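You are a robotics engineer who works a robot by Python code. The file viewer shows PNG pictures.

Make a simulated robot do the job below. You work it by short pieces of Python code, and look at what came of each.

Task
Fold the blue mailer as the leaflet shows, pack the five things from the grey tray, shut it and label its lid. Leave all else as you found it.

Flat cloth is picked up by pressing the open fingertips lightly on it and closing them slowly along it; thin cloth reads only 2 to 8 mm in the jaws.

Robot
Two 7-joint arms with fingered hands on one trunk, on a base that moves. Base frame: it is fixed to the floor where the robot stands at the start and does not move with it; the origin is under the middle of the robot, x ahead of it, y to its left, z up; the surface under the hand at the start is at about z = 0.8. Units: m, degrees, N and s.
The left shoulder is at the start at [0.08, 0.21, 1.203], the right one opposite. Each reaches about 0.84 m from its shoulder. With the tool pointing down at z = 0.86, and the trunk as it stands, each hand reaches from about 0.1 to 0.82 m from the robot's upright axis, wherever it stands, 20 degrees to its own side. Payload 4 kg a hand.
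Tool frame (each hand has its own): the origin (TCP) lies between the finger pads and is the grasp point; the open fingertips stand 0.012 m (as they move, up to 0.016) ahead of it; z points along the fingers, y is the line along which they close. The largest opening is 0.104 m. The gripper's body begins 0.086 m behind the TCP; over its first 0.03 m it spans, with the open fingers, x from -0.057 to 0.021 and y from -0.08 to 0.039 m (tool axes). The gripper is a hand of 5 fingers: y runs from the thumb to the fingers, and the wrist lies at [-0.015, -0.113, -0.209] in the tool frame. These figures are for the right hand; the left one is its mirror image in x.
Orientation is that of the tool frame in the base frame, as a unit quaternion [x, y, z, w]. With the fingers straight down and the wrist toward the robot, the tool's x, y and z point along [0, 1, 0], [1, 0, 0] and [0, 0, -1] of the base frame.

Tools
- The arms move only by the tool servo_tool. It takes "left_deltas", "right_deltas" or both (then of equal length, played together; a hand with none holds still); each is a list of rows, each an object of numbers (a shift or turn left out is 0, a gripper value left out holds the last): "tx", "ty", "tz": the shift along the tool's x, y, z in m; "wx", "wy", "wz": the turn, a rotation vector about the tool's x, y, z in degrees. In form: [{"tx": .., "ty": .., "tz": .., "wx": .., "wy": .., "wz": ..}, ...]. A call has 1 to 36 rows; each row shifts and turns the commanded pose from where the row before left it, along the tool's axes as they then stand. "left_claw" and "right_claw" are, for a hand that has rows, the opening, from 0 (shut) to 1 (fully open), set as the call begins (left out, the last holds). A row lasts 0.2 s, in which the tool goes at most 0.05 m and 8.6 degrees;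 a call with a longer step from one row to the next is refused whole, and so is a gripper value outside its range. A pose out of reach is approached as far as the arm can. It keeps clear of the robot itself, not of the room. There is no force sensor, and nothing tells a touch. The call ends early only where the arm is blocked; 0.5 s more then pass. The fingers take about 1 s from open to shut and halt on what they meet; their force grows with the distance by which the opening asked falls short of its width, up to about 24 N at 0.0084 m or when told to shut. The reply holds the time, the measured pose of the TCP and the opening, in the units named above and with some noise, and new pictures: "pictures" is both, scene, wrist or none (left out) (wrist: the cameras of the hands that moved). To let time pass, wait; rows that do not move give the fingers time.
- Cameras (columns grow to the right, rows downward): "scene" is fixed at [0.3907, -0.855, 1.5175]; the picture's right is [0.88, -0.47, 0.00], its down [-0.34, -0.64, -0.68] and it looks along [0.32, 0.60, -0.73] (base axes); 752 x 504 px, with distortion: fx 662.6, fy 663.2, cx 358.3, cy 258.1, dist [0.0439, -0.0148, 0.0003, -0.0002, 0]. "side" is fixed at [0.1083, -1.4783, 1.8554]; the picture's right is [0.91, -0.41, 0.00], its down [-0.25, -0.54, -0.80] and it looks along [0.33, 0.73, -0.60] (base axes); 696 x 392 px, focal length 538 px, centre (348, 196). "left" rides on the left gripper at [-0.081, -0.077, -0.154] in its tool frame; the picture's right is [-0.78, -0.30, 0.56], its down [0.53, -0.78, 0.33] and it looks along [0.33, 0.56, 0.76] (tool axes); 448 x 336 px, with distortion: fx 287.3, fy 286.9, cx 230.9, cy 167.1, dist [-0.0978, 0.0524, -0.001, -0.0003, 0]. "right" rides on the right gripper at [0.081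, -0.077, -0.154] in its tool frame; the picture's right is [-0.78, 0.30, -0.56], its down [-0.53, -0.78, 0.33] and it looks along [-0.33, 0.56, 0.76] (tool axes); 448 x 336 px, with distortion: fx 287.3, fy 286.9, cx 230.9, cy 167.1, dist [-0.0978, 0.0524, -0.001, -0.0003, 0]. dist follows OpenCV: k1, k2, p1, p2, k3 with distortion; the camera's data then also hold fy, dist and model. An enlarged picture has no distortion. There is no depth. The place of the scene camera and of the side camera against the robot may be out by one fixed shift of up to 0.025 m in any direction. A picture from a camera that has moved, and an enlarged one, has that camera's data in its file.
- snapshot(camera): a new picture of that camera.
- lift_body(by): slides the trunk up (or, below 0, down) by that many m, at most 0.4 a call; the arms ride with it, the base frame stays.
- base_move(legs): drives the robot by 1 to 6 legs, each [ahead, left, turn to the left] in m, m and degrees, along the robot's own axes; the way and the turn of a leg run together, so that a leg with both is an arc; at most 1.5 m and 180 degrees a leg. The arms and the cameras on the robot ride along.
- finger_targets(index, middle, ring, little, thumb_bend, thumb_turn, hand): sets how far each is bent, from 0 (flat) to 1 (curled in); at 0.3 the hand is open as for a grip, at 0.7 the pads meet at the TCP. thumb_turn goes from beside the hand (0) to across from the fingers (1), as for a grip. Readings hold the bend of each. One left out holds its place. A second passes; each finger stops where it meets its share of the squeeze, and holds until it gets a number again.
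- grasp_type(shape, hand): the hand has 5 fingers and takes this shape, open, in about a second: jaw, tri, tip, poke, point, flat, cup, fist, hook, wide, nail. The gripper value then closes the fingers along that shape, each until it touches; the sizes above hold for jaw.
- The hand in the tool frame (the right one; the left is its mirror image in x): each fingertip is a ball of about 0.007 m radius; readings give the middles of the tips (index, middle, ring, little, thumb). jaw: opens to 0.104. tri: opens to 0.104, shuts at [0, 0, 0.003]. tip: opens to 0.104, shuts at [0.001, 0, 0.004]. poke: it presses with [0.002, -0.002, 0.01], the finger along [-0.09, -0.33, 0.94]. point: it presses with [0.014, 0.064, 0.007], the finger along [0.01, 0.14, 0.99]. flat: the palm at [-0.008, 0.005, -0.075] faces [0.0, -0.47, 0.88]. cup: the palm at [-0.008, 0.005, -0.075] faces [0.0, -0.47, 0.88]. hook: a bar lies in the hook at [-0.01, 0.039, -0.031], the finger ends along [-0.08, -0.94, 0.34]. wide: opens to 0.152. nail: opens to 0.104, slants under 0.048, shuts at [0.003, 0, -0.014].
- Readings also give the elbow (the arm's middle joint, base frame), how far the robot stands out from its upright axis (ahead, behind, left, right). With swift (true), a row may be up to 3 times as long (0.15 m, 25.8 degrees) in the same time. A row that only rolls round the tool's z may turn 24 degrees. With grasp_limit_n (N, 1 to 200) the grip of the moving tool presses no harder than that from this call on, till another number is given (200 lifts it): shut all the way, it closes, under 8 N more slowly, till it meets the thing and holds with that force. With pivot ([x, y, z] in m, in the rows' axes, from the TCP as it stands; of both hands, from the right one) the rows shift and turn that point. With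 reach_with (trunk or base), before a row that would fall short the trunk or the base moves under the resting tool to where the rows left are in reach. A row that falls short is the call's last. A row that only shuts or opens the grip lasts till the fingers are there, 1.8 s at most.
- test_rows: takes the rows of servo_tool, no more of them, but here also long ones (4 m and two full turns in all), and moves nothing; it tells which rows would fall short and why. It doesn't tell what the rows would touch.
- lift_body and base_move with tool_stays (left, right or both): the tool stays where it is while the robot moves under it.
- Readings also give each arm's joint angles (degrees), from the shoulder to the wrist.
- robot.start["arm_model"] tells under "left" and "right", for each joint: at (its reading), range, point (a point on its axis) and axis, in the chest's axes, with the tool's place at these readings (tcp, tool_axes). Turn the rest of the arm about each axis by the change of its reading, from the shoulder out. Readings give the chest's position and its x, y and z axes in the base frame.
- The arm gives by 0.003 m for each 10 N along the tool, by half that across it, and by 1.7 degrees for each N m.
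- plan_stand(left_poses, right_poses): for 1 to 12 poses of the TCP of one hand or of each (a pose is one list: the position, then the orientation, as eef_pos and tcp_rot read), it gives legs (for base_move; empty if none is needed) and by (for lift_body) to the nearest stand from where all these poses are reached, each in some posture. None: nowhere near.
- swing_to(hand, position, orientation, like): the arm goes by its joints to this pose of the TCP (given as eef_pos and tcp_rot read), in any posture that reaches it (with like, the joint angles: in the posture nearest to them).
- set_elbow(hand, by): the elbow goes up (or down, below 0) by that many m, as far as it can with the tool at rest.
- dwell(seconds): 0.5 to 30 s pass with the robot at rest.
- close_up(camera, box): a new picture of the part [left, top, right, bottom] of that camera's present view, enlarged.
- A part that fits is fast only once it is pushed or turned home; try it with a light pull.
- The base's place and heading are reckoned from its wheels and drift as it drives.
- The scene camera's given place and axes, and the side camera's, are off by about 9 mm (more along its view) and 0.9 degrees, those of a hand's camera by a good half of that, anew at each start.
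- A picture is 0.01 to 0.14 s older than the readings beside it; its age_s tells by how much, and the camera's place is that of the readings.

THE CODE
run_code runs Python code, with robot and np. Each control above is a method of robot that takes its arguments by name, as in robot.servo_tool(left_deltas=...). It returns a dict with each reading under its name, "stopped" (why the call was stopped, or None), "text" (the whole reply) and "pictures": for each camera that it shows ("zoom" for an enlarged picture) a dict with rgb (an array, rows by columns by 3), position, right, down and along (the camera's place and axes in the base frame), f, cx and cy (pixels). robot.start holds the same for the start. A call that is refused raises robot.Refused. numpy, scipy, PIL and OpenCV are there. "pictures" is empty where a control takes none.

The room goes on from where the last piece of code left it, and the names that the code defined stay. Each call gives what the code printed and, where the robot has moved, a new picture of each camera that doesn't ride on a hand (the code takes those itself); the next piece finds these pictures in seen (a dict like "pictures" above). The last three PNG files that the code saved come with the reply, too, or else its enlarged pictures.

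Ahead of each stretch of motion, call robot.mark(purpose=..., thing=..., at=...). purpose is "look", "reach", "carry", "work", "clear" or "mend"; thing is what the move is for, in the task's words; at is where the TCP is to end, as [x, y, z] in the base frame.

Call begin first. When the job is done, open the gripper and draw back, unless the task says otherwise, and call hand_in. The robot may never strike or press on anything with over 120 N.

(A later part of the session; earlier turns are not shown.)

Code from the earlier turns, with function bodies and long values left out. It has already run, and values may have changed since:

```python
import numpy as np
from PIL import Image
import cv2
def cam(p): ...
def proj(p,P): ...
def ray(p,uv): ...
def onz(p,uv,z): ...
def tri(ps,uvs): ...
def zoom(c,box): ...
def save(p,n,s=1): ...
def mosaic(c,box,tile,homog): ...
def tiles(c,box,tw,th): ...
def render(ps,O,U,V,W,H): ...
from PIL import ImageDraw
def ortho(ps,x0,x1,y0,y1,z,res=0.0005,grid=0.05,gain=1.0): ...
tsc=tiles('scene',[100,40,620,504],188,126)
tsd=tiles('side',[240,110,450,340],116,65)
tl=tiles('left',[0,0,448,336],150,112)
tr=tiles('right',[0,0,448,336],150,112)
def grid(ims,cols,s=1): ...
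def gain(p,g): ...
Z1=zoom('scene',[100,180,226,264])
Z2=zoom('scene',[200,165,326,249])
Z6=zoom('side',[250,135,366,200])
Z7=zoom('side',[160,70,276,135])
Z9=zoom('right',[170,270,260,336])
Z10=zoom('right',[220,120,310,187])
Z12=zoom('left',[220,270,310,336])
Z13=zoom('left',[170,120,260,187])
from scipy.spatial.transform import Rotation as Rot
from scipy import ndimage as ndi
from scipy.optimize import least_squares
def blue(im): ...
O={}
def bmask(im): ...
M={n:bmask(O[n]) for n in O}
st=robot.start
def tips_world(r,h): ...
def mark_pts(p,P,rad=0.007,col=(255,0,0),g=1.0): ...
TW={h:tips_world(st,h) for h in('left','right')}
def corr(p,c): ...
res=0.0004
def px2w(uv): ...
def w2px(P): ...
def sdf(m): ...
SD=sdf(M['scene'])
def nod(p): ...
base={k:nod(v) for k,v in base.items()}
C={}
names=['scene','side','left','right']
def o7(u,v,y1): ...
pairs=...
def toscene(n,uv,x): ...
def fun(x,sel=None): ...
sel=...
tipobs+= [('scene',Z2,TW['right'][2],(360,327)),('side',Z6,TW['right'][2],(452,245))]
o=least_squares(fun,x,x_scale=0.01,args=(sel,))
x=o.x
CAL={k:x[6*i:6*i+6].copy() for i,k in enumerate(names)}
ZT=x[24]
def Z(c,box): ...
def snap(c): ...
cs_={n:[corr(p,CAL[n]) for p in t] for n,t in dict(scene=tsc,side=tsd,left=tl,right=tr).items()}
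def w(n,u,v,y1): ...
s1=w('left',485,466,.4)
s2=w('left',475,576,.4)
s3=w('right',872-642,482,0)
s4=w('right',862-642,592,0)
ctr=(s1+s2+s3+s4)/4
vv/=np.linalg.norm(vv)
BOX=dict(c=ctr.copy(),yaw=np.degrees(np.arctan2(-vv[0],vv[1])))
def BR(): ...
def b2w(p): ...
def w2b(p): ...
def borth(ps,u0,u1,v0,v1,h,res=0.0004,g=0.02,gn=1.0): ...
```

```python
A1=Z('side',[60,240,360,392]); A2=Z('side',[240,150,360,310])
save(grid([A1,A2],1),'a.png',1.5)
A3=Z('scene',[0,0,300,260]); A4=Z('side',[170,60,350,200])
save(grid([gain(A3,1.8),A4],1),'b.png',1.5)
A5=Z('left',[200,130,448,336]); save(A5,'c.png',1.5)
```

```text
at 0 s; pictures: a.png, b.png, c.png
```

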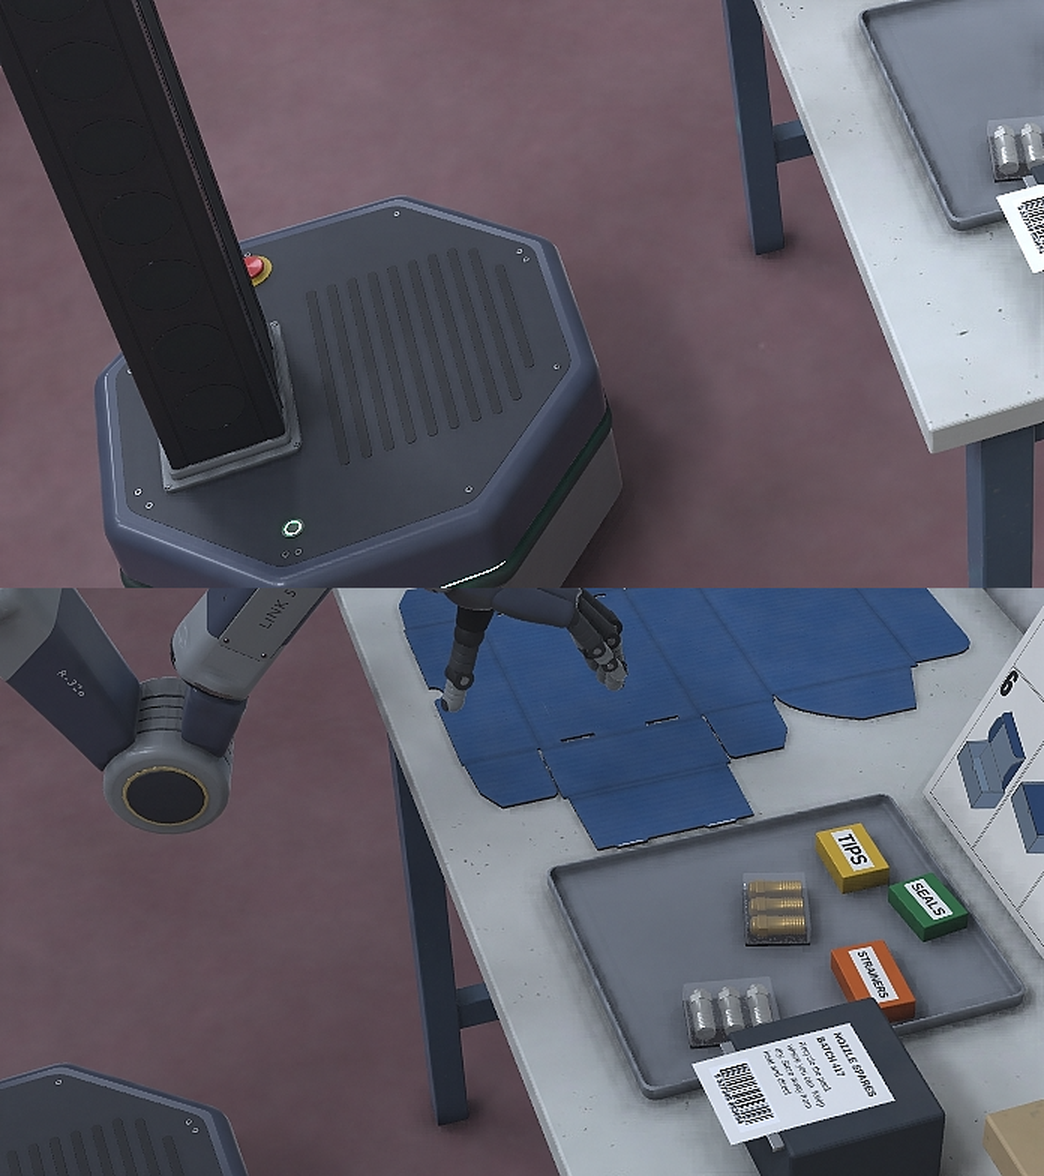

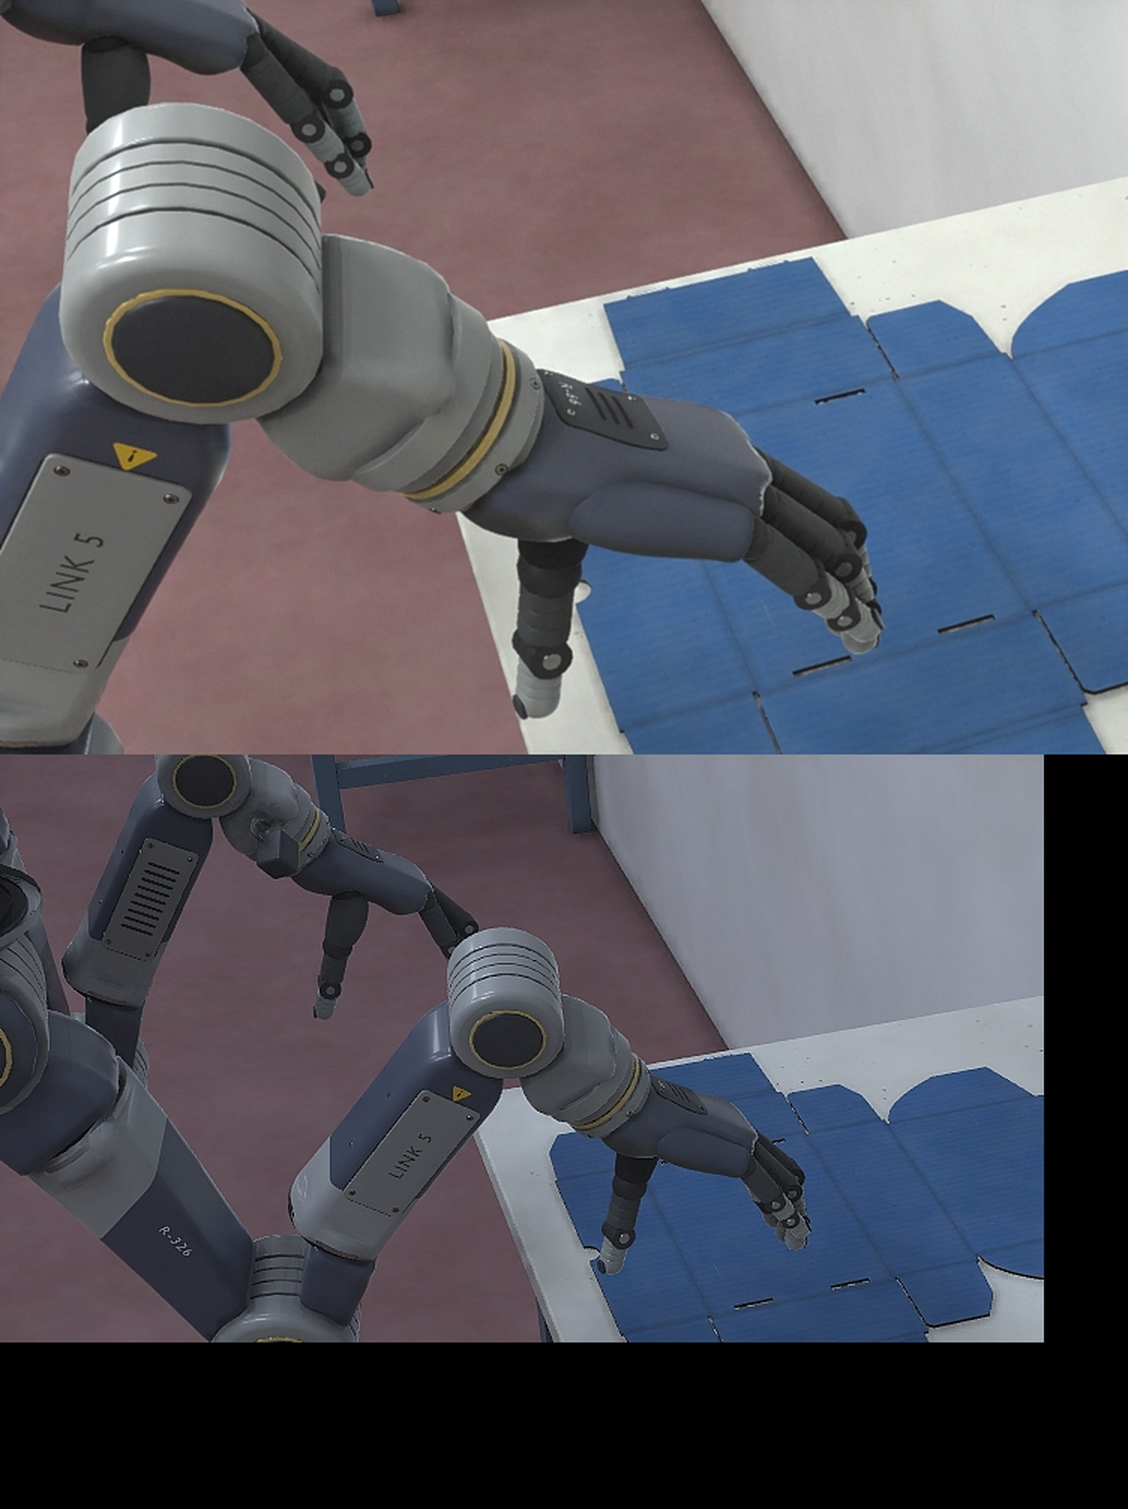

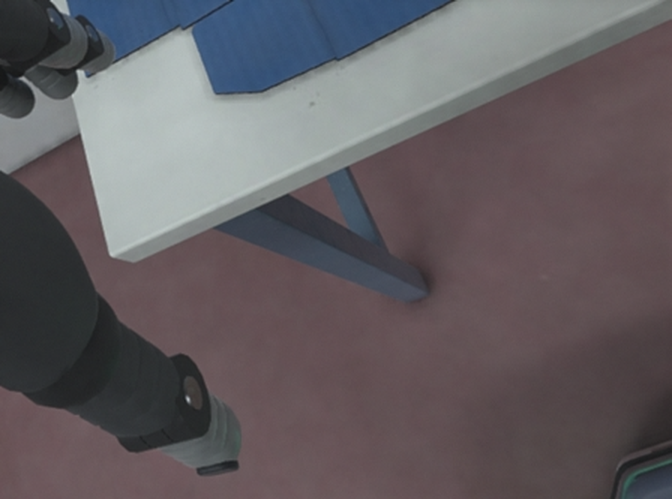

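```python
print('leg',onz(A1,np.array([[755,254],[783,250]])/1.5,0), onz(A5,np.array([[430,292],[410,302]])/1.5,0))
for zz in (0.25,0.3): print(onz(A1,np.array([[400,197],[553,243],[600,370],[490,530],[278,583],[105,525],[97,380]])/1.5,zz)[:,:2].T)
print('wall',w2b(onz(A3,np.array([[845,238],[705,5]])/1.5,0)))
def w2t(P,r,h): return Rot.from_quat(r[h+'_tcp_rot']).inv().apply(np.array(P)-np.array(r[h+'_eef_pos']))
def ontx(p,uv,r,h,xx):
    R=Rot.from_quat(r[h+'_tcp_rot']); o=w2t(p['position'],r,h); d=R.inv().apply(ray(p,uv)); t=(xx-o[0])/d[:,0]; return o+d*t[:,None]
c9=corr(Z9,CAL['right']);c10=corr(Z10,CAL['right'])
print('thumb IP',ontx(c9,[[183,136]],st,'right',0.009), ontx(corr(Z1,CAL['scene']),[[321,289]],st,'right',-0.009))
print('index DIP,PIP',ontx(c10,[[139,145],[217,114]],st,'right',0.014))
print('little DIP,PIP',ontx(corr(Z2,CAL['scene']),[[1078-752,294],[1018-752,248]],st,'right',-0.051),'ring PIP',ontx(corr(Z2,CAL['scene']),[[1077-752,189]],st,'right',-0.036))
print('left idx',ontx(A3,np.array([[310,131],[340,166]])/1.5,st,'left',-0.014))
print('thumb nail',ontx(c9,[[92,268],[91,287],[173,285],[171,301]],st,'right',0.004))
print('cam',ontx(A4,(np.array([[257,848],[285,828],[298,850],[287,876],[262,866]])-[0,754.5])/1.5,st,'left',-0.081))
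AM=st['arm_model']
def fk(h,q,full=False):
    m=AM[h]; R=np.eye(3); t=np.zeros(3); pts=[];axs=[]
    for i in range(7):
        a=np.array(m['axis'][i]); a=a/np.linalg.norm(a); p=np.array(m['point'][i])
        pts.append(R@p+t); axs.append(R@a)
        Ri=Rot.from_rotvec(a*np.radians(q[i]-m['at'][i])).as_matrix()
        t=R@(p-Ri@p)+t; R=R@Ri
    T=np.array(m['tool_axes']).T
    P=R@np.array(m['tcp'])+t; Rt=R@T
    return (P,Rt,np.array(pts),np.array(axs)) if full else (P,Rt)
for h in ('left','right'):
    P,Rt,pts,axs=fk(h,st[h+'_joint angles'],True)
    Cx=np.array(st['chest axes']).T
    print(h,Cx@P+st['chest position'],st[h+'_eef_pos']); print((pts-P)@Rt)
```

```text
leg [[0.505  0.2054 0.    ]
 [0.5407 0.1969 0.    ]] [[0.5076 0.2015 0.    ]
 [0.5066 0.2346 0.    ]]
[[ 0.1007  0.246   0.248   0.1    -0.0958 -0.2414 -0.2377]
 [ 0.2332  0.0875 -0.1126 -0.2605 -0.2354 -0.099   0.0939]]
[[ 0.1007  0.2414  0.2433  0.1    -0.0897 -0.2306 -0.227 ]
 [ 0.1793  0.0382 -0.1556 -0.2988 -0.2745 -0.1424  0.0444]]
wall [[ 0.4146  1.5666 -0.8   ]
 [ 0.4207  2.3566 -0.8   ]]
thumb IP [[ 0.009  -0.0532 -0.0154]] [[-0.009  -0.0522 -0.0214]]
index DIP,PIP [[ 0.014   0.0529 -0.0113]
 [ 0.014   0.0483 -0.0312]]
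little DIP,PIP [[-0.051   0.0467 -0.0327]
 [-0.051   0.0372 -0.0478]] ring PIP [[-0.036   0.0539 -0.043 ]]
left idx [[-0.014   0.045  -0.0333]
 [-0.014   0.0534 -0.0117]]
thumb nail [[ 0.004  -0.0668  0.0051]
 [ 0.004  -0.0687  0.0037]
 [ 0.004  -0.0668 -0.0147]
 [ 0.004  -0.0683 -0.0154]]
cam [[-0.081  -0.0982 -0.1758]
 [-0.081  -0.0767 -0.187 ]
 [-0.081  -0.0703 -0.169 ]
 [-0.081  -0.081  -0.151 ]
 [-0.081  -0.097  -0.1618]]
left [0.3998 0.145  0.9718] [0.4027, 0.1454, 0.9701]
[[ 0.0647 -0.3201 -0.303 ]
 [ 0.0647 -0.3202 -0.233 ]
 [ 0.0616 -0.292  -0.1476]
 [ 0.0589 -0.2444  0.0578]
 [ 0.0473 -0.2139 -0.0346]
 [ 0.015  -0.1135 -0.2093]
 [ 0.0151 -0.0714 -0.1533]]
right [ 0.491  -0.2907  0.9826] [0.4936, -0.2911, 0.9793]
[[ 0.0808 -0.4112 -0.2925]
 [ 0.0808 -0.4113 -0.2225]
 [ 0.0756 -0.3617 -0.1475]
 [ 0.0702 -0.2617  0.0381]
 [ 0.0451 -0.2249 -0.0492]
 [-0.0151 -0.1134 -0.2092]
 [-0.0151 -0.0713 -0.1533]]
at 0 s; pictures: none, as the robot has not moved
```

```python
def chain(pts,rs,step=0.005):
    out=[]
    for a,b,ra,rb in zip(pts[:-1],pts[1:],rs[:-1],rs[1:]):
        a=np.array(a,float);b=np.array(b,float);n=max(1,int(np.linalg.norm(b-a)/step))
        for t in np.linspace(0,1,n+1): out.append([*(a+(b-a)*t),ra+(rb-ra)*t])
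    return np.array(out)
FN=['index','middle','ring','little','thumb']
OPEN=np.array([[0.006,0.0576,0.0034],[-0.0108,0.059,0.004],[-0.028,0.060,0.0],[-0.0435,0.0575,-0.019],[0,-0.0593,0.0022]])
SHUT=np.array([[0.006,0.007,0.004],[-0.011,0.007,0.004],[-0.027,0.008,0],[-0.042,0.01,-0.012],[0,-0.008,0.003]])
J0={'index':[[0.010,0.026,-0.068],[0.007,0.046,-0.0325],[0.0065,0.0531,-0.0115]],
'middle':[[-0.009,0.026,-0.072],[-0.010,0.057,-0.038],[-0.0105,0.061,-0.013]],
'ring':[[-0.028,0.024,-0.073],[-0.028,0.054,-0.042],[-0.028,0.060,-0.017]],
'little':[[-0.045,0.018,-0.074],[-0.044,0.038,-0.048],[-0.0435,0.047,-0.033]],
'thumb':[[0.004,-0.036,-0.088],[0.001,-0.046,-0.050],[0,-0.053,-0.018]]}
def hand_spheres(h,g=1.0,tips=None):
    S=[];L=[]
    if tips is None: T=SHUT+(OPEN-SHUT)*g; T[:,2]+=0.004*4*g*(1-g)
    else:
        T=np.array(tips,float).copy()
        if h=='left': T[:,0]*=-1
    for i,f in enumerate(FN):
        J=np.array(J0[f]+[OPEN[i]]); m=J[0]
        a0=J[3]-m; a1=T[i]-m
        dth=np.arctan2(a1[1],a1[2])-np.arctan2(a0[1],a0[2])
        def rx(v,t): return np.array([v[0],v[1]*np.cos(t)+v[2]*np.sin(t),-v[1]*np.sin(t)+v[2]*np.cos(t)])
        p1=m+rx(J[1]-m,dth*0.8); p2=T[i]-rx(J[3]-J[2],dth*1.5)
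        rs=[0.011,0.0095,0.0085,0.0072] if f!='thumb' else [0.016,0.012,0.0098,0.0072]
        c=chain([m,p1,p2,T[i]],rs); S.append(c); L+=[f]*len(c)
        d=(T[i]-p2);d/=np.linalg.norm(d); n=np.array([0,d[2],-d[1]])*(1 if f!='thumb' else -1)
        for sx in(-0.003,0.003):
            S.append(np.array([[*(T[i]+0.0063*d+0.0075*n+[sx,0,0]),0.001]])); L.append(f+'_nail')
    for xx in (0.008,-0.008,-0.025,-0.042):
        c=chain([[xx,0.02,-0.079],[-0.015+(xx+0.017)*0.9,-0.008,-0.096],[-0.015+(xx+0.017)*0.55,-0.036,-0.113]],[0.015,0.018,0.02],0.01); S.append(c); L+=['palm']*len(c)
    c=chain([[-0.015,-0.052,-0.128],[-0.015,-0.085,-0.172],[-0.015,-0.1134,-0.2092]],[0.036,0.042,0.056],0.015); S.append(c); L+=['wrist']*len(c)
    c=chain([[0.085,-0.084,-0.165],[0.04,-0.085,-0.18]],[0.022,0.012],0.012); S.append(c); L+=['cam']*len(c)
    S=np.concatenate(S)
    if h=='left': S[:,0]*=-1
    return S,np.array(L)
def hand_world(h,P,R,g=1.0,tips=None):
    S,L=hand_spheres(h,g,tips); W=S.copy(); W[:,:3]=np.array(P)+R.apply(S[:,:3]); return W,L
def draw_sph(p,W,im=None,col=(255,60,60),g=1.0):
    im=gain(p,g).copy() if im is None else im
    for s,q in zip(W,proj(p,W[:,:3])):
        d=(s[:3]-p['position'])@p['along']
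        if d>0.02 and abs(q).max()<5000: cv2.circle(im,(int(q[0]),int(q[1])),max(1,int(s[3]*p['f']/d)),col,1)
    return im
def pose(r,h): return np.array(r[h+'_eef_pos']),Rot.from_quat(r[h+'_tcp_rot'])
Wa=np.concatenate([hand_world(h,*pose(st,h))[0] for h in('left','right')])
save(grid([draw_sph(A3,Wa,g=1.8),draw_sph(A4,Wa,g=1.3)],1),'a.png',1.5)
```

```text
at 0 s; pictures: a.png
```

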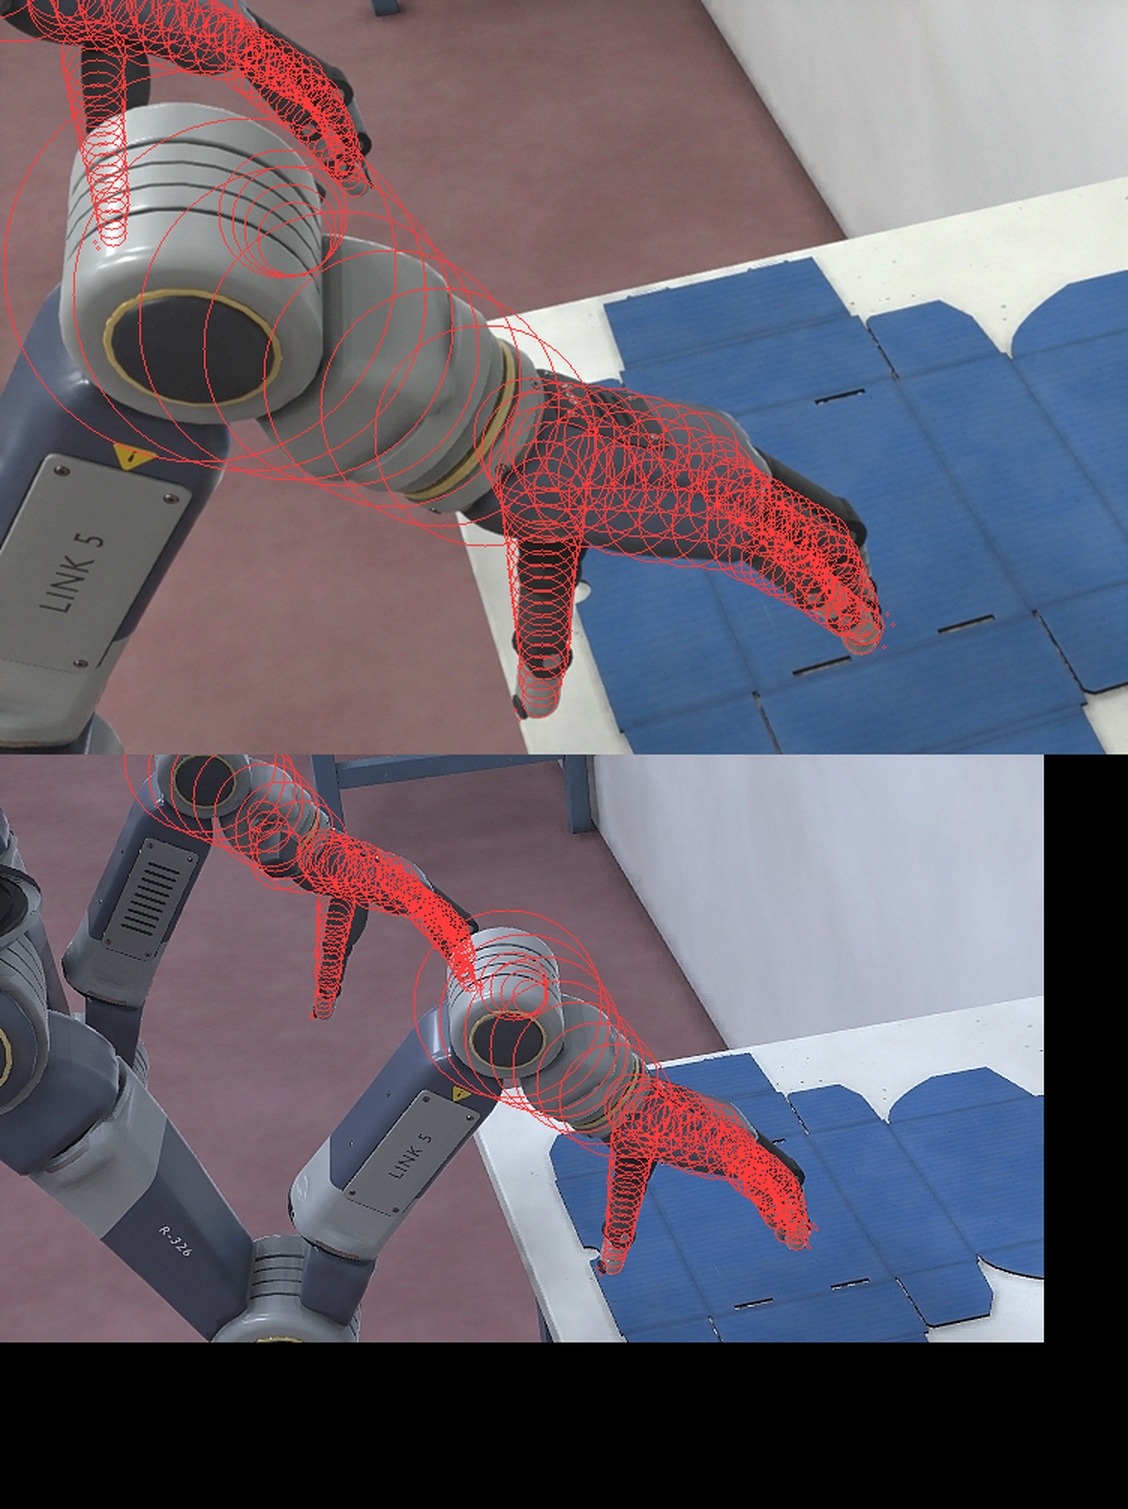

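```python
print('mid',ontx(A3,np.array([[339,94],[359,146],[275,45]])/1.5,st,'left',0.002))
print('idx mcp',ontx(A3,np.array([[252,50],[260,22],[215,72]])/1.5,st,'left',-0.012))
cz=corr(Z2,CAL['scene'])
print('mid R',ontx(cz,[[1098-752,120],[1135-752,222]],st,'right',-0.019))
from matplotlib.path import Path as MP
```

```text
mid [[ 0.002   0.065  -0.0407]
 [ 0.002   0.0666 -0.0116]
 [ 0.002   0.0432 -0.0719]]
idx mcp [[-0.012   0.0316 -0.0782]
 [-0.012   0.0392 -0.0905]
 [-0.012   0.0122 -0.0716]]
mid R [[-0.019   0.065  -0.0421]
 [-0.019   0.0695 -0.0153]]
Traceback (most recent call last):
  File "code12", line 6, in <module>
    from matplotlib.path import Path as MP
ModuleNotFoundError: No module named 'matplotlib'
at 0 s; pictures: none, as the robot has not moved
```

```python
J0['middle']=[[-0.009,0.035,-0.080],[-0.010,0.0645,-0.041],[-0.0105,0.066,-0.013]]
J0['index'][0]=[0.009,0.028,-0.076]; J0['ring']=[[-0.028,0.028,-0.078],[-0.028,0.054,-0.043],[-0.028,0.0615,-0.017]]
HT=0.0013
PAN={}
def addp(n,parent,pt,axis,poly): PAN[n]=dict(parent=parent,pt=np.array([pt[0],pt[1],0])/1000,axis=np.array(axis,float),poly=np.array(poly,float)/1000)
addp('base',None,(0,0),(0,0,1),[(-74,-115.5),(74,-115.5),(74,115.5),(-74,115.5)])
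addp('front','base',(-74,0),(0,1,0),[(-145,-112),(-74,-112),(-74,112),(-145,112),(-145,11),(-137,8),(-134,0),(-137,-8),(-145,-11)])
addp('back','base',(74,0),(0,-1,0),[(74,-112),(145.5,-112),(145.5,112),(74,112)])
addp('lid','back',(145.5,0),(0,-1,0),[(145.5,-104),(290,-104),(290,104),(145.5,104)])
addp('tuck','lid',(290,0),(0,-1,0),[(290,-100),(335,-100),(349,-94),(355,-80),(355,80),(349,94),(335,100),(290,100)])
for s,n in((1,'L'),(-1,'R')):
    addp('earF'+n,'front',(0,112*s),(s,0,0),[(-77,112*s),(-77,178*s),(-81,182*s),(-127,182*s),(-140,157*s),(-143,112*s)])
    addp('earB'+n,'back',(0,112*s),(s,0,0),[(77,112*s),(77,178*s),(81,182*s),(127,182*s),(140,157*s),(143,112*s)])
    addp('dust'+n,'lid',(0,104*s),(s,0,0),[(148,104*s),(150,114*s),(157,128*s),(170,142*s),(190,156*s),(210,167*s),(262,167*s),(284,104*s)])
    addp('side'+n,'base',(0,115.5*s),(s,0,0),[(-75.5,115.5*s),(75.5,115.5*s),(75.5,186.5*s),(-75.5,186.5*s)])
    addp('strip'+n,'side'+n,(0,186.5*s),(s,0,0),[(-71.5,186.5*s),(71.5,186.5*s),(71.5,193*s),(-71.5,193*s)])
    addp('inner'+n,'strip'+n,(0,193*s),(s,0,0),[(-71,193*s),(71,193*s),(68.5,262*s),(53,262*s),(51,265*s),(26,265*s),(24,262*s),(-24,262*s),(-26,265*s),(-51,265*s),(-53,262*s),(-68.5,262*s)])
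ANG={n:0.0 for n in PAN}
def frames(ang=None,box=None):
    a=dict(ANG); a.update(ang or {}); box=box or BOX; F={}
    for n,p in PAN.items():
        if p['parent'] is None:
            R0=Rot.from_euler('z',box['yaw'],degrees=True)
            if 'tilt' in box: R0=R0*Rot.from_rotvec(box['tilt'])
            F[n]=(R0.as_matrix(),box['c']+[0,0,0.0011])
        else:
            R,t=F[p['parent']]; Ri=Rot.from_rotvec(p['axis']*np.radians(a[n])).as_matrix()
            F[n]=(R@Ri,R@(p['pt']-Ri@p['pt'])+t)
    return F
def poly_sd(P,poly):
    a=poly; b=np.roll(poly,-1,0); e=b-a
    d=P[:,None,:]-a[None]; t=np.clip((d*e).sum(-1)/(e*e).sum(-1),0,1)
    dist=np.linalg.norm(d-t[...,None]*e,axis=-1).min(1)
    c=((a[None,:,1]>P[:,None,1])!=(b[None,:,1]>P[:,None,1]))&(P[:,None,0]<e[None,:,0]*(P[:,None,1]-a[None,:,1])/np.where(e[:,1]==0,1e-12,e[:,1])[None]+a[None,:,0])
    return np.where(c.sum(1)%2==1,-dist,dist)
def pan_dist(W,F,n):
    R,t=F[n]; q=(W[:,:3]-t)@R; s=poly_sd(q[:,:2],PAN[n]['poly'])
    dz=abs(q[:,2])-HT
    return np.where((s<=0),dz,np.hypot(np.maximum(s,0),np.maximum(dz,0)))-W[:,3]
TAB=dict(c=BOX['c'].copy(),yaw=BOX['yaw']); ZTAB=0.7998
def table_dist(W):
    q=Rot.from_euler('z',TAB['yaw'],degrees=True).inv().apply(W[:,:3]-TAB['c'])
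    d=np.stack([-0.1895-q[:,0],q[:,1]-0.273,np.maximum(W[:,2]-ZTAB,0.775-W[:,2])],1)
    return np.linalg.norm(np.maximum(d,0),axis=1)+np.minimum(d.max(1),0)-W[:,3]
def clear(h,P,R,g=1.0,ang=None,box=None,th=0.008,tips=None,other=None):
    W,L=hand_world(h,P,R,g,tips); F=frames(ang,box); out=[]
    for n in PAN:
        d=pan_dist(W,F,n); i=d.argmin()
        if d[i]<th: out.append('%s:%s %.0f'%(n,L[i],d[i]*1000))
    d=table_dist(W); i=d.argmin()
    if d[i]<th: out.append('TABLE:%s %.0f'%(L[i],d[i]*1000))
    if other is not None:
        W2,L2=other; D=np.linalg.norm(W[:,None,:3]-W2[None,:,:3],axis=-1)-W[:,None,3]-W2[None,:,3]; i,j=np.unravel_index(D.argmin(),D.shape)
        if D[i,j]<0.03: out.append('HAND:%s-%s %.0f'%(L[i],L2[j],D[i,j]*1000))
    return out
def pan_pts(F,n,off=0): R,t=F[n]; p=PAN[n]['poly']; return np.c_[p,np.full(len(p),off)]@R.T+t
def draw_box(p,ang=None,box=None,im=None,g=1.0,col=(255,255,0),only=None,off=0):
    im=gain(p,g).copy() if im is None else im; F=frames(ang,box)
    for n in (only or PAN):
        P=pan_pts(F,n,off); P2=np.roll(P,-1,0)
        for a,b in zip(P,P2):
            X=a+(b-a)*np.linspace(0,1,8)[:,None]; d=X-p['position']; zz=d@p['along']
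            ok=(zz>0.02)&(np.linalg.norm(d,axis=1)<zz*1.7)
            if ok.sum()>1: cv2.polylines(im,[(proj(p,X[ok])*16).astype(np.int32)],False,col,1,cv2.LINE_AA,4)
    return im
R_DEF=Rot.from_matrix(np.array([[0,1,0],[1,0,0],[0,0,-1.]]).T)
def ori(yaw=0,pitch=0,roll=0,box=None):
    # box-relative: yaw about up, pitch: fingers tip forward, roll about the forward line
    box=box or BOX
    return Rot.from_euler('z',box['yaw']+yaw,degrees=True)*Rot.from_euler('x',roll,degrees=True)*Rot.from_euler('y',-pitch,degrees=True)*R_DEF
def ik(h,P,R,stand,q0,wq=0.003):
    bx,by,bh,cz=stand; Rb=Rot.from_euler('z',bh,degrees=True)
    Pc=Rb.inv().apply(np.array(P)-[bx,by,cz])+[-0.003,0,0.003]; Rc=(Rb.inv()*R).as_matrix()
    rg=np.array(AM[h]['range']); q0=np.clip(q0,rg[:,0]+1,rg[:,1]-1)
    def f(q):
        p,r=fk(h,q); return np.r_[(p-Pc)*1000,Rot.from_matrix(r@Rc.T).as_rotvec()*200,(q-q0)*wq]
    o=least_squares(f,q0,bounds=(rg[:,0],rg[:,1]),max_nfev=60)
    p,r,pts,ax=fk(h,o.x,True)
    return o.x,np.linalg.norm(o.fun[:6]),Rb.apply(pts)+[bx,by,cz]
B2=dict(c=b2w([-0.065,0.122,0]),yaw=BOX['yaw'])
def bw(p,box): return box['c']+Rot.from_euler('z',box['yaw'],degrees=True).apply(np.array(p,float)/1000)
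def at_tip(h,f,Pw,R,g=1.0):
    t=(SHUT+(OPEN-SHUT)*g)[FN.index(f)].copy()
    if h=='left': t[0]*=-1
    return np.array(Pw)-R.apply(t)
keys=[('right',bw([-15,-120,13],BOX),ori(90)),('right',bw([-15,-120,13],B2),ori(90)),
('left',at_tip('left','index',bw([-137,50,-8],B2),ori(0,40)),ori(0,40)),
('left',at_tip('left','index',bw([-40,50,45],B2),ori(0,10)),ori(0,10)),
('left',at_tip('left','index',bw([215,160,-8],B2),ori(-60,40)),ori(-60,40)),
('left',at_tip('left','index',bw([215,160,-8],B2),ori(-90,40)),ori(-90,40)),
('left',at_tip('left','index',bw([85,85,130],B2),ori(-90,40)),ori(-90,40)),
('left',at_tip('left','index',bw([85,165,45],B2),ori(-90,10)),ori(-90,10)),
('left',at_tip('left','index',bw([-40,100,45],B2),ori(-115,0)),ori(-115,0)),
('left',bw([0,112,30],B2),ori(-90,0)),
('right',bw([0,-112,30],B2),ori(90,0)),
('right',at_tip('right','index',bw([85,-165,45],B2),ori(90,10)),ori(90,10)),
('right',np.array([0.75,-0.47,0.82]),ori(0)),('right',bw([0,50,20],B2),ori(0))]
for stand in ([0.17,0.04,-4.8,1.30],[0.19,0.04,-4.8,1.27],[0.19,0.06,-15,1.27]):
    print(stand)
    for h,P,R in keys:
        q,e,pts=ik(h,P,R,stand,np.array(st[h+'_joint angles']))
        print(h,np.round(P,2),np.round(q),round(e,1),'elbow',np.round(pts[3],2),'sw',round(np.linalg.norm(pts[5]-pts[1]),3))
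```

```text
[0.17, 0.04, -4.8, 1.3]
right [ 0.61 -0.16  0.81] [  7.  22.   4.  67.  35. -95. -99.] 0.0 elbow [ 0.32 -0.19  1.01] sw 0.48
right [ 0.55 -0.03  0.81] [-10.   9.   0.  82.  37. -85. -81.] 0.0 elbow [ 0.26 -0.17  1.  ] sw 0.428
left [0.4  0.16 0.76] [-73. -30. -21.  72. -87. -89. 137.] 0.0 elbow [0.24 0.41 1.05] sw 0.463
left [0.49 0.15 0.84] [ -6. -40. -12. 115. -32. -32.  32.] 0.0 elbow [0.06 0.29 1.08] sw 0.289
left [0.79 0.27 0.76] [  31.   47.   45.    2.   35.  -73. -133.] 50.5 elbow [0.46 0.32 1.08] sw 0.599
left [0.82 0.27 0.76] [  28.   53.    0.    2.   62.  -80. -135.] 115.6 elbow [0.48 0.33 1.1 ] sw 0.599
left [0.68 0.21 0.9 ] [  21.   45.   25.   25.   46. -114. -120.] 0.0 elbow [0.46 0.29 1.08] sw 0.576
left [0.69 0.3  0.84] [  34.   44.  -13.   34.   51. -100. -117.] 0.0 elbow [0.43 0.34 1.07] sw 0.562
left [0.58 0.24 0.85] [  32.   23.  -21.   73.   40. -115. -118.] 0.0 elbow [0.35 0.3  1.02] sw 0.459
left [0.59 0.2  0.83] [  23.   14.   -8.   80.   38. -101. -100.] 0.0 elbow [0.31 0.26 1.  ] sw 0.435
right [ 0.57 -0.02  0.83] [-11.  12.   0.  81.  36. -86. -79.] 0.0 elbow [ 0.27 -0.17  1.  ] sw 0.43
right [ 0.65 -0.14  0.84] [   7.   31.    7.   55.   42.  -96. -102.] 0.0 elbow [ 0.36 -0.2   1.03] sw 0.514
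right [ 0.75 -0.47  0.82] [ 26.  48.  22.  30.  12. -49. -51.] 0.0 elbow [ 0.42 -0.27  1.09] sw 0.57
right [0.58 0.14 0.82] [-38.  22. -29.  69. -24. -75.  70.] 0.0 elbow [ 0.32 -0.13  1.02] sw 0.471
[0.19, 0.04, -4.8, 1.27]
right [ 0.61 -0.16  0.81] [   5.   19.    7.   76.   35. -101.  -97.] 0.0 elbow [ 0.33 -0.19  0.98] sw 0.447
right [ 0.55 -0.03  0.81] [-10.   6.  -1.  91.  36. -89. -78.] 0.0 elbow [ 0.26 -0.17  0.97] sw 0.393
left [0.4  0.16 0.76] [ -36.  -44.  -23.   79. -120.  -69.  139.] 0.0 elbow [0.12 0.39 1.07] sw 0.439
left [0.49 0.15 0.84] [-11. -45. -12. 122. -36. -36.  38.] 0.0 elbow [0.07 0.31 1.07] sw 0.256
left [0.79 0.27 0.76] [  33.   48.   41.    2.   37.  -79. -131.] 28.5 elbow [0.48 0.33 1.06] sw 0.599
left [0.82 0.27 0.76] [  29.   55.   26.    2.   36.  -86. -134.] 94.6 elbow [0.5  0.33 1.08] sw 0.599
left [0.68 0.21 0.9 ] [  28.   37.    1.   42.   70. -115. -108.] 0.0 elbow [0.44 0.31 1.02] sw 0.545
left [0.69 0.3  0.84] [  36.   39.  -13.   48.   51. -107. -111.] 0.0 elbow [0.43 0.34 1.03] sw 0.532
left [0.58 0.24 0.85] [  51.   25.  -47.   82.   54. -115. -109.] 0.0 elbow [0.35 0.34 0.99] sw 0.427
left [0.59 0.2  0.83] [  20.   11.   -4.   88.   38. -107.  -97.] 0.0 elbow [0.32 0.25 0.97] sw 0.402
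right [ 0.57 -0.02  0.83] [-11.  10.  -1.  90.  36. -91. -75.] 0.0 elbow [ 0.28 -0.17  0.97] sw 0.396
right [ 0.65 -0.14  0.84] [   5.   27.    9.   66.   42. -102.  -98.] 0.0 elbow [ 0.37 -0.19  0.99] sw 0.482
right [ 0.75 -0.47  0.82] [ 25.  43.  20.  44.  13. -58. -48.] 0.0 elbow [ 0.42 -0.26  1.04] sw 0.542
right [0.58 0.14 0.82] [-40.  21. -27.  77. -25. -81.  68.] 0.0 elbow [ 0.33 -0.13  0.98] sw 0.444
[0.19, 0.06, -15, 1.27]
right [ 0.61 -0.16  0.81] [  0.  26.  -0.  66.  37. -98. -97.] 0.0 elbow [ 0.32 -0.19  0.99] sw 0.482
right [ 0.55 -0.03  0.81] [-15.  13.  -3.  83.  37. -90. -80.] 0.0 elbow [ 0.26 -0.16  0.97] sw 0.424
left [0.4  0.16 0.76] [ -70.  -29.  -32.   76.  -79. -104.  135.] 0.0 elbow [0.32 0.4  1.01] sw 0.448
left [0.49 0.15 0.84] [-18. -50. -12. 123. -51. -42.  62.] 0.0 elbow [0.12 0.38 1.09] sw 0.251
left [0.79 0.27 0.76] [  45.   46.   39.    2.   38.  -83. -133.] 14.2 elbow [0.5  0.34 1.05] sw 0.599
left [0.82 0.27 0.76] [  40.   53.   27.    2.   34.  -90. -135.] 78.3 elbow [0.53 0.33 1.08] sw 0.599
left [0.68 0.21 0.9 ] [  46.   30.  -10.   53.   77. -115. -104.] 0.0 elbow [0.43 0.32 1.  ] sw 0.519
left [0.69 0.3  0.84] [  41.   32.    4.   58.   40. -114. -114.] 0.0 elbow [0.45 0.3  1.01] sw 0.505
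left [0.58 0.24 0.85] [  76.   22.  -61.   89.   55. -115. -107.] 0.0 elbow [0.36 0.34 0.99] sw 0.398
left [0.59 0.2  0.83] [  18.    5.   11.   95.   36. -110.  -99.] 0.0 elbow [0.33 0.24 0.97] sw 0.375
right [ 0.57 -0.02  0.83] [-17.  17.  -3.  82.  37. -91. -77.] 0.0 elbow [ 0.28 -0.16  0.98] sw 0.428
right [ 0.65 -0.14  0.84] [  -1.   35.    5.   53.   43.  -98. -100.] 0.0 elbow [ 0.36 -0.2   1.01] sw 0.518
right [ 0.75 -0.47  0.82] [ 17.  53.  17.  25.  13. -49. -48.] 0.0 elbow [ 0.41 -0.28  1.08] sw 0.577
right [0.58 0.14 0.82] [-41.  25. -34.  74. -20. -78.  66.] 0.0 elbow [ 0.31 -0.12  0.99] sw 0.457
at 0 s; pictures: none, as the robot has not moved
```

```python
from scipy.spatial.transform import Slerp
from scipy.interpolate import PchipInterpolator
CMD={h:pose(st,h) for h in('left','right')}
LAST=dict(r=st); LOG=[]
def upd(r): LAST['r']=r; LOG.append({k:v for k,v in r.items() if k not in('pictures','text')}); return r
def dense(wps,start,step=0.035,rstep=7.5,ease=True):
    # wps: (P,R[,step]) ; a smooth path through them, sampled by row limits
    Ps=[np.array(start[0])]+[np.array(w[0],float) for w in wps]; Rs=[start[1]]+[w[1] for w in wps]
    T=[0]
    for i,w in enumerate(wps):
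        s=w[2] if len(w)>2 else step
        T.append(T[-1]+max(np.linalg.norm(Ps[i+1]-Ps[i])/s,np.degrees((Rs[i].inv()*Rs[i+1]).magnitude())/rstep,1e-3))
    T=np.array(T); fp=PchipInterpolator(T,np.array(Ps)) if len(T)>2 else (lambda t: Ps[0]+(Ps[1]-Ps[0])*(np.array(t)/T[1])[:,None])
    fr=Slerp(T,Rot.concatenate(Rs))
    def samp(n):
        t=np.linspace(0,T[-1],n+1)[1:]; t[-1]=T[-1]; return list(zip(fp(t),fr(t)))
    n=max(1,int(np.ceil(T[-1])))
    while True:
        s=samp(n); P=np.array([Ps[0]]+[a for a,_ in s])
        if np.linalg.norm(np.diff(P,axis=0),axis=1).max()<0.048: break
        n+=1
    return s,samp
def torows(ps,start):
    P,R=start; rows=[]
    for p,r in ps:
        t=R.inv().apply(p-P); w=np.degrees((R.inv()*r).as_rotvec())
        rows.append(dict(tx=float(t[0]),ty=float(t[1]),tz=float(t[2]),wx=float(w[0]),wy=float(w[1]),wz=float(w[2]))); P,R=p,r
    return rows
def plan(left=None,right=None,**k):
    D={h:dense(w,CMD[h],**k) for h,w in(('left',left),('right',right)) if w}
    n=max(len(d[0]) for d in D.values())
    return {h:(d[0] if len(d[0])==n else d[1](n)) for h,d in D.items()}
def test(pl):
    n=len(next(iter(pl.values())))
    idx=list(range(n)) if n<=36 else list(np.round(np.linspace(0,n-1,36)).astype(int))
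    r=robot.test_rows(**{h+'_deltas':torows([p[i] for i in idx],CMD[h]) for h,p in pl.items()}); print('test:',n,'rows;',r['text']); return r
def report(r=None,hs=('left','right')):
    r=r or LAST['r']
    for h in hs:
        P,R=pose(r,h); print(h,'P',P,'err mm',np.round((P-CMD[h][0])*1000,1),'rot err',np.round(np.degrees((R*CMD[h][1].inv()).as_rotvec()),1),'open',r[h+'_opening'],'bend',r[h+'_bend'],'q',r[h+'_joint angles'])
    print('t',r['t'],'stopped',r['stopped'])
def run(pl,quiet=False,**k):
    n=len(next(iter(pl.values()))); nc=int(np.ceil(n/36)); cut=np.round(np.linspace(0,n,nc+1)).astype(int)
    for a,b in zip(cut[:-1],cut[1:]):
        r=upd(robot.servo_tool(**{h+'_deltas':torows(p[a:b],CMD[h]) for h,p in pl.items()},**k))
        for h,p in pl.items(): CMD[h]=p[b-1]
        if r['stopped'] or 'short' in r['text']:
            print(r['text']); break
    if not quiet: report(r,pl.keys())
    return r
def mark(p,t,at): robot.mark(purpose=p,thing=t,at=[round(float(a),3) for a in at])
B2=dict(c=b2w([-0.066,0.133,0]),yaw=BOX['yaw'])
Rh=ori(90,0.8)
pl=plan(right=[(bw([-15,-120,40],BOX),Rh),(bw([-15,-120,11],BOX),Rh,0.01),(bw([-15,-120,11],B2),Rh,0.015)])
test(pl)
mark('reach','blue mailer front wall',bw([-215,50,20],B2))
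r=upd(robot.grasp_type(shape='flat',hand='left')); print(r['text'])
A3=Z('scene',[0,0,150,100]); A4=Z('side',[170,50,290,130]); A5=snap('left')
save(grid([gain(A3,1.8),A4,A5],2),'a.png')
```

```text
test: 25 rows; every row is in reach
right fingertips at the last pose, as now bent (base frame): [[0.552, 0.038, 0.81], [0.569, 0.038, 0.809], [0.585, 0.036, 0.813], [0.6, 0.033, 0.832], [0.548, -0.079, 0.809]]
t: 0.9
left_eef_pos: [0.4029, 0.1456, 0.9697]
left_tcp_rot: [0.707, 0.707, 0.0, -0.001]
left_opening: 0.0001
left_shape: flat
left_bend: [0.0, 0.01, 0.03, 0.04, 0.32, 0.1]
left_fingertips: [[-0.0118, 0.0954, -0.0221], [0.0106, 0.1036, -0.0187], [0.0319, 0.0952, -0.0212], [0.0545, 0.0723, -0.0332], [-0.048, 0.052, -0.0444]]
left_joint angles: [-6.3, 18.5, -7.7, 130.7, -6.8, -112.8, 9.8]
left_elbow: [0.1545, 0.2028, 0.9113]
right_eef_pos: [0.4938, -0.291, 0.9797]
right_tcp_rot: [0.707, 0.707, 0.0, -0.002]
right_opening: 0.1037
right_shape: jaw
right_bend: [0.3, 0.3, 0.3, 0.3, 0.3, 0.97]
right_fingertips: [[0.006, 0.0574, 0.0033], [-0.0108, 0.0587, 0.0044], [-0.0273, 0.0597, 0.0003], [-0.0436, 0.0573, -0.0195], [0.0, -0.0592, 0.0021]]
right_joint angles: [5.9, 33.8, 14.6, 109.5, 4.5, -107.4, -18.0]
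right_elbow: [0.227, -0.2228, 0.9432]
trunk travel left (down, up): [-0.578, 0.262]
robot x, y, heading: [0.0024, -0.0026, 0.0]
stands out: [0.57, 0.27, 0.281, 0.354]
chest position: [0.0019, -0.0006, 1.2043]
chest axes: [[1.0, 0.0, -0.0022], [0.0, 1.0, 0.0003], [0.0022, -0.0003, 1.0]]
at 1 s; pictures: scene, side, a.png
```

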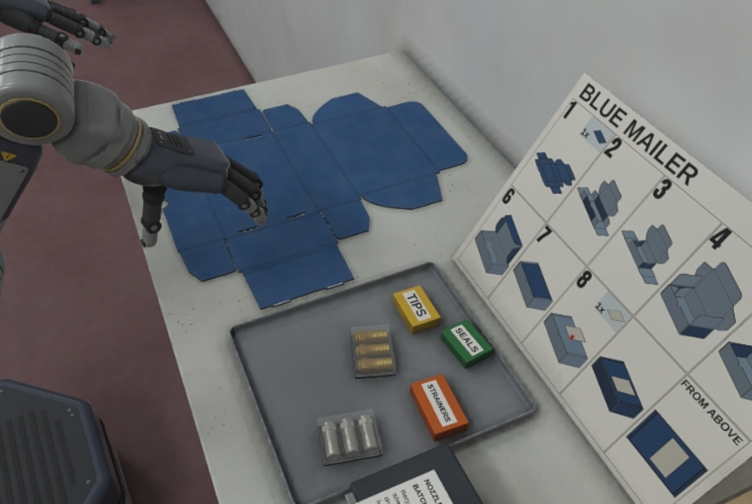

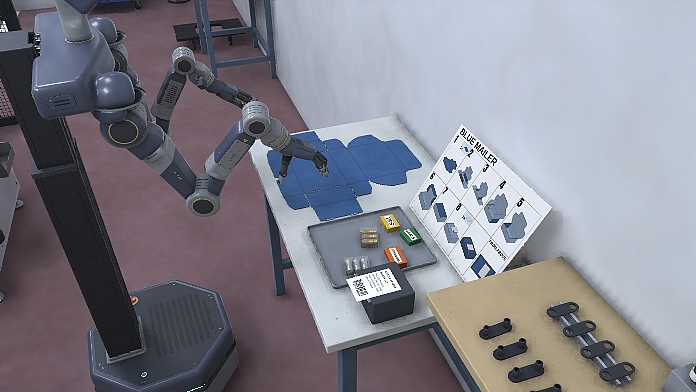

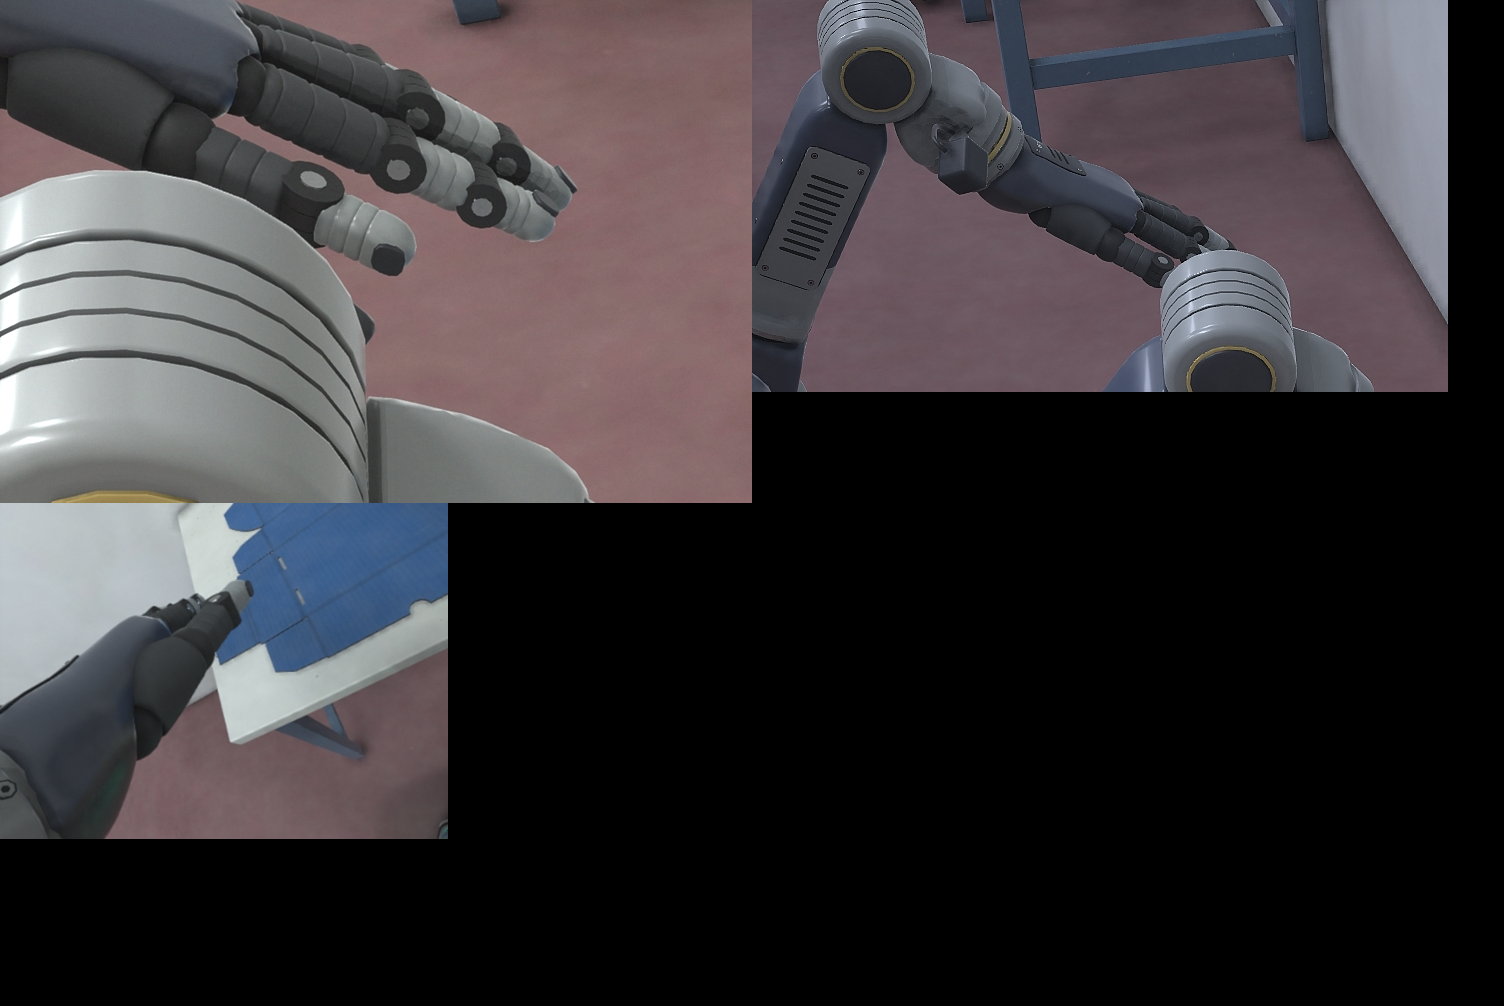

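```python
FLAT=np.array(r['left_fingertips'])*[-1,1,1]
_hs=hand_spheres
def hand_spheres(h,g=1.0,tips=None):
    if g!='flat': return _hs(h,g,tips)
    S0_,L0=_hs('right',1.0); k=np.isin(L0,['palm','wrist','cam']); S=[S0_[k]]; L=list(L0[k])
    for i,f in enumerate(FN):
        m=np.array(J0[f][0]) if f!='thumb' else np.array([0.018,-0.022,-0.092]); T=FLAT[i]
        if f=='thumb': c=chain([m,[0.037,0.012,-0.070],[0.047,0.035,-0.055],T],[0.017,0.0125,0.0098,0.0072])
        else: c=chain([m,m+(T-m)*0.53,m+(T-m)*0.81,T],[0.011,0.0093,0.0083,0.0072])
        S.append(c); L+=[f]*len(c)
        if f!='thumb':
            d=(T-m);d/=np.linalg.norm(d); n=np.array([0,d[2],-d[1]])
            for sx in(-0.003,0.003): S.append(np.array([[*(T+0.0055*d+0.0075*n+[sx,0,0]),0.001]])); L.append(f+'_nail')
    S=np.concatenate(S)
    if h=='left': S[:,0]*=-1
    return S,np.array(L)
import functools
_hs2=hand_spheres
@functools.lru_cache(None)
def _hc(h,g): return _hs2(h,g)
def hand_spheres(h,g=1.0,tips=None): return _hc(h,g) if tips is None else _hs2(h,g,tips)
def tip_t(h,f,g):
    t=(FLAT if g=='flat' else SHUT+(OPEN-SHUT)*g)[FN.index(f)].copy()
    if g!='flat': t[2]+=0.016*g*(1-g)
    if h=='left': t[0]*=-1
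    return t
def at_tip(h,f,Pw,R,g=1.0): return np.array(Pw)-R.apply(tip_t(h,f,g))
Rl=ori(0,20); Pl=at_tip('left','middle',bw([-175,55,10],B2),Rl,'flat')
Ph=bw([-15,-120,11],BOX)
pl=plan(left=[(Pl,Rl)],right=[(Ph+[-0.005,-0.005,0.035],ori(86,0.8)),(Ph+[0,0,0.008],Rh,0.015),(Ph,Rh,0.005)])
test(pl)
for i in range(len(pl['left'])):
    c=clear('right',*pl['right'][i],other=hand_world('left',*pl['left'][i],'flat')); c2=clear('left',*pl['left'][i],'flat')
    if c or c2: print(i,c,c2)
```

```text
test: 15 rows; every row is in reach
left fingertips at the last pose, as now bent (base frame): [[0.396, 0.146, 0.81], [0.408, 0.168, 0.809], [0.4, 0.19, 0.809], [0.377, 0.214, 0.813], [0.345, 0.114, 0.816]]
right fingertips at the last pose, as now bent (base frame): [[0.606, -0.1, 0.81], [0.623, -0.1, 0.809], [0.64, -0.102, 0.813], [0.655, -0.105, 0.832], [0.602, -0.217, 0.809]]
12 ['base:middle_nail 7'] []
13 ['base:middle_nail -1', 'sideR:thumb 2', 'stripR:thumb_nail 4', 'innerR:thumb_nail 6', 'TABLE:middle_nail 2'] []
14 ['base:middle -2', 'sideR:thumb -2', 'stripR:thumb_nail 1', 'innerR:thumb_nail 4', 'TABLE:middle_nail -2'] []
at 1 s; pictures: scene, side
```

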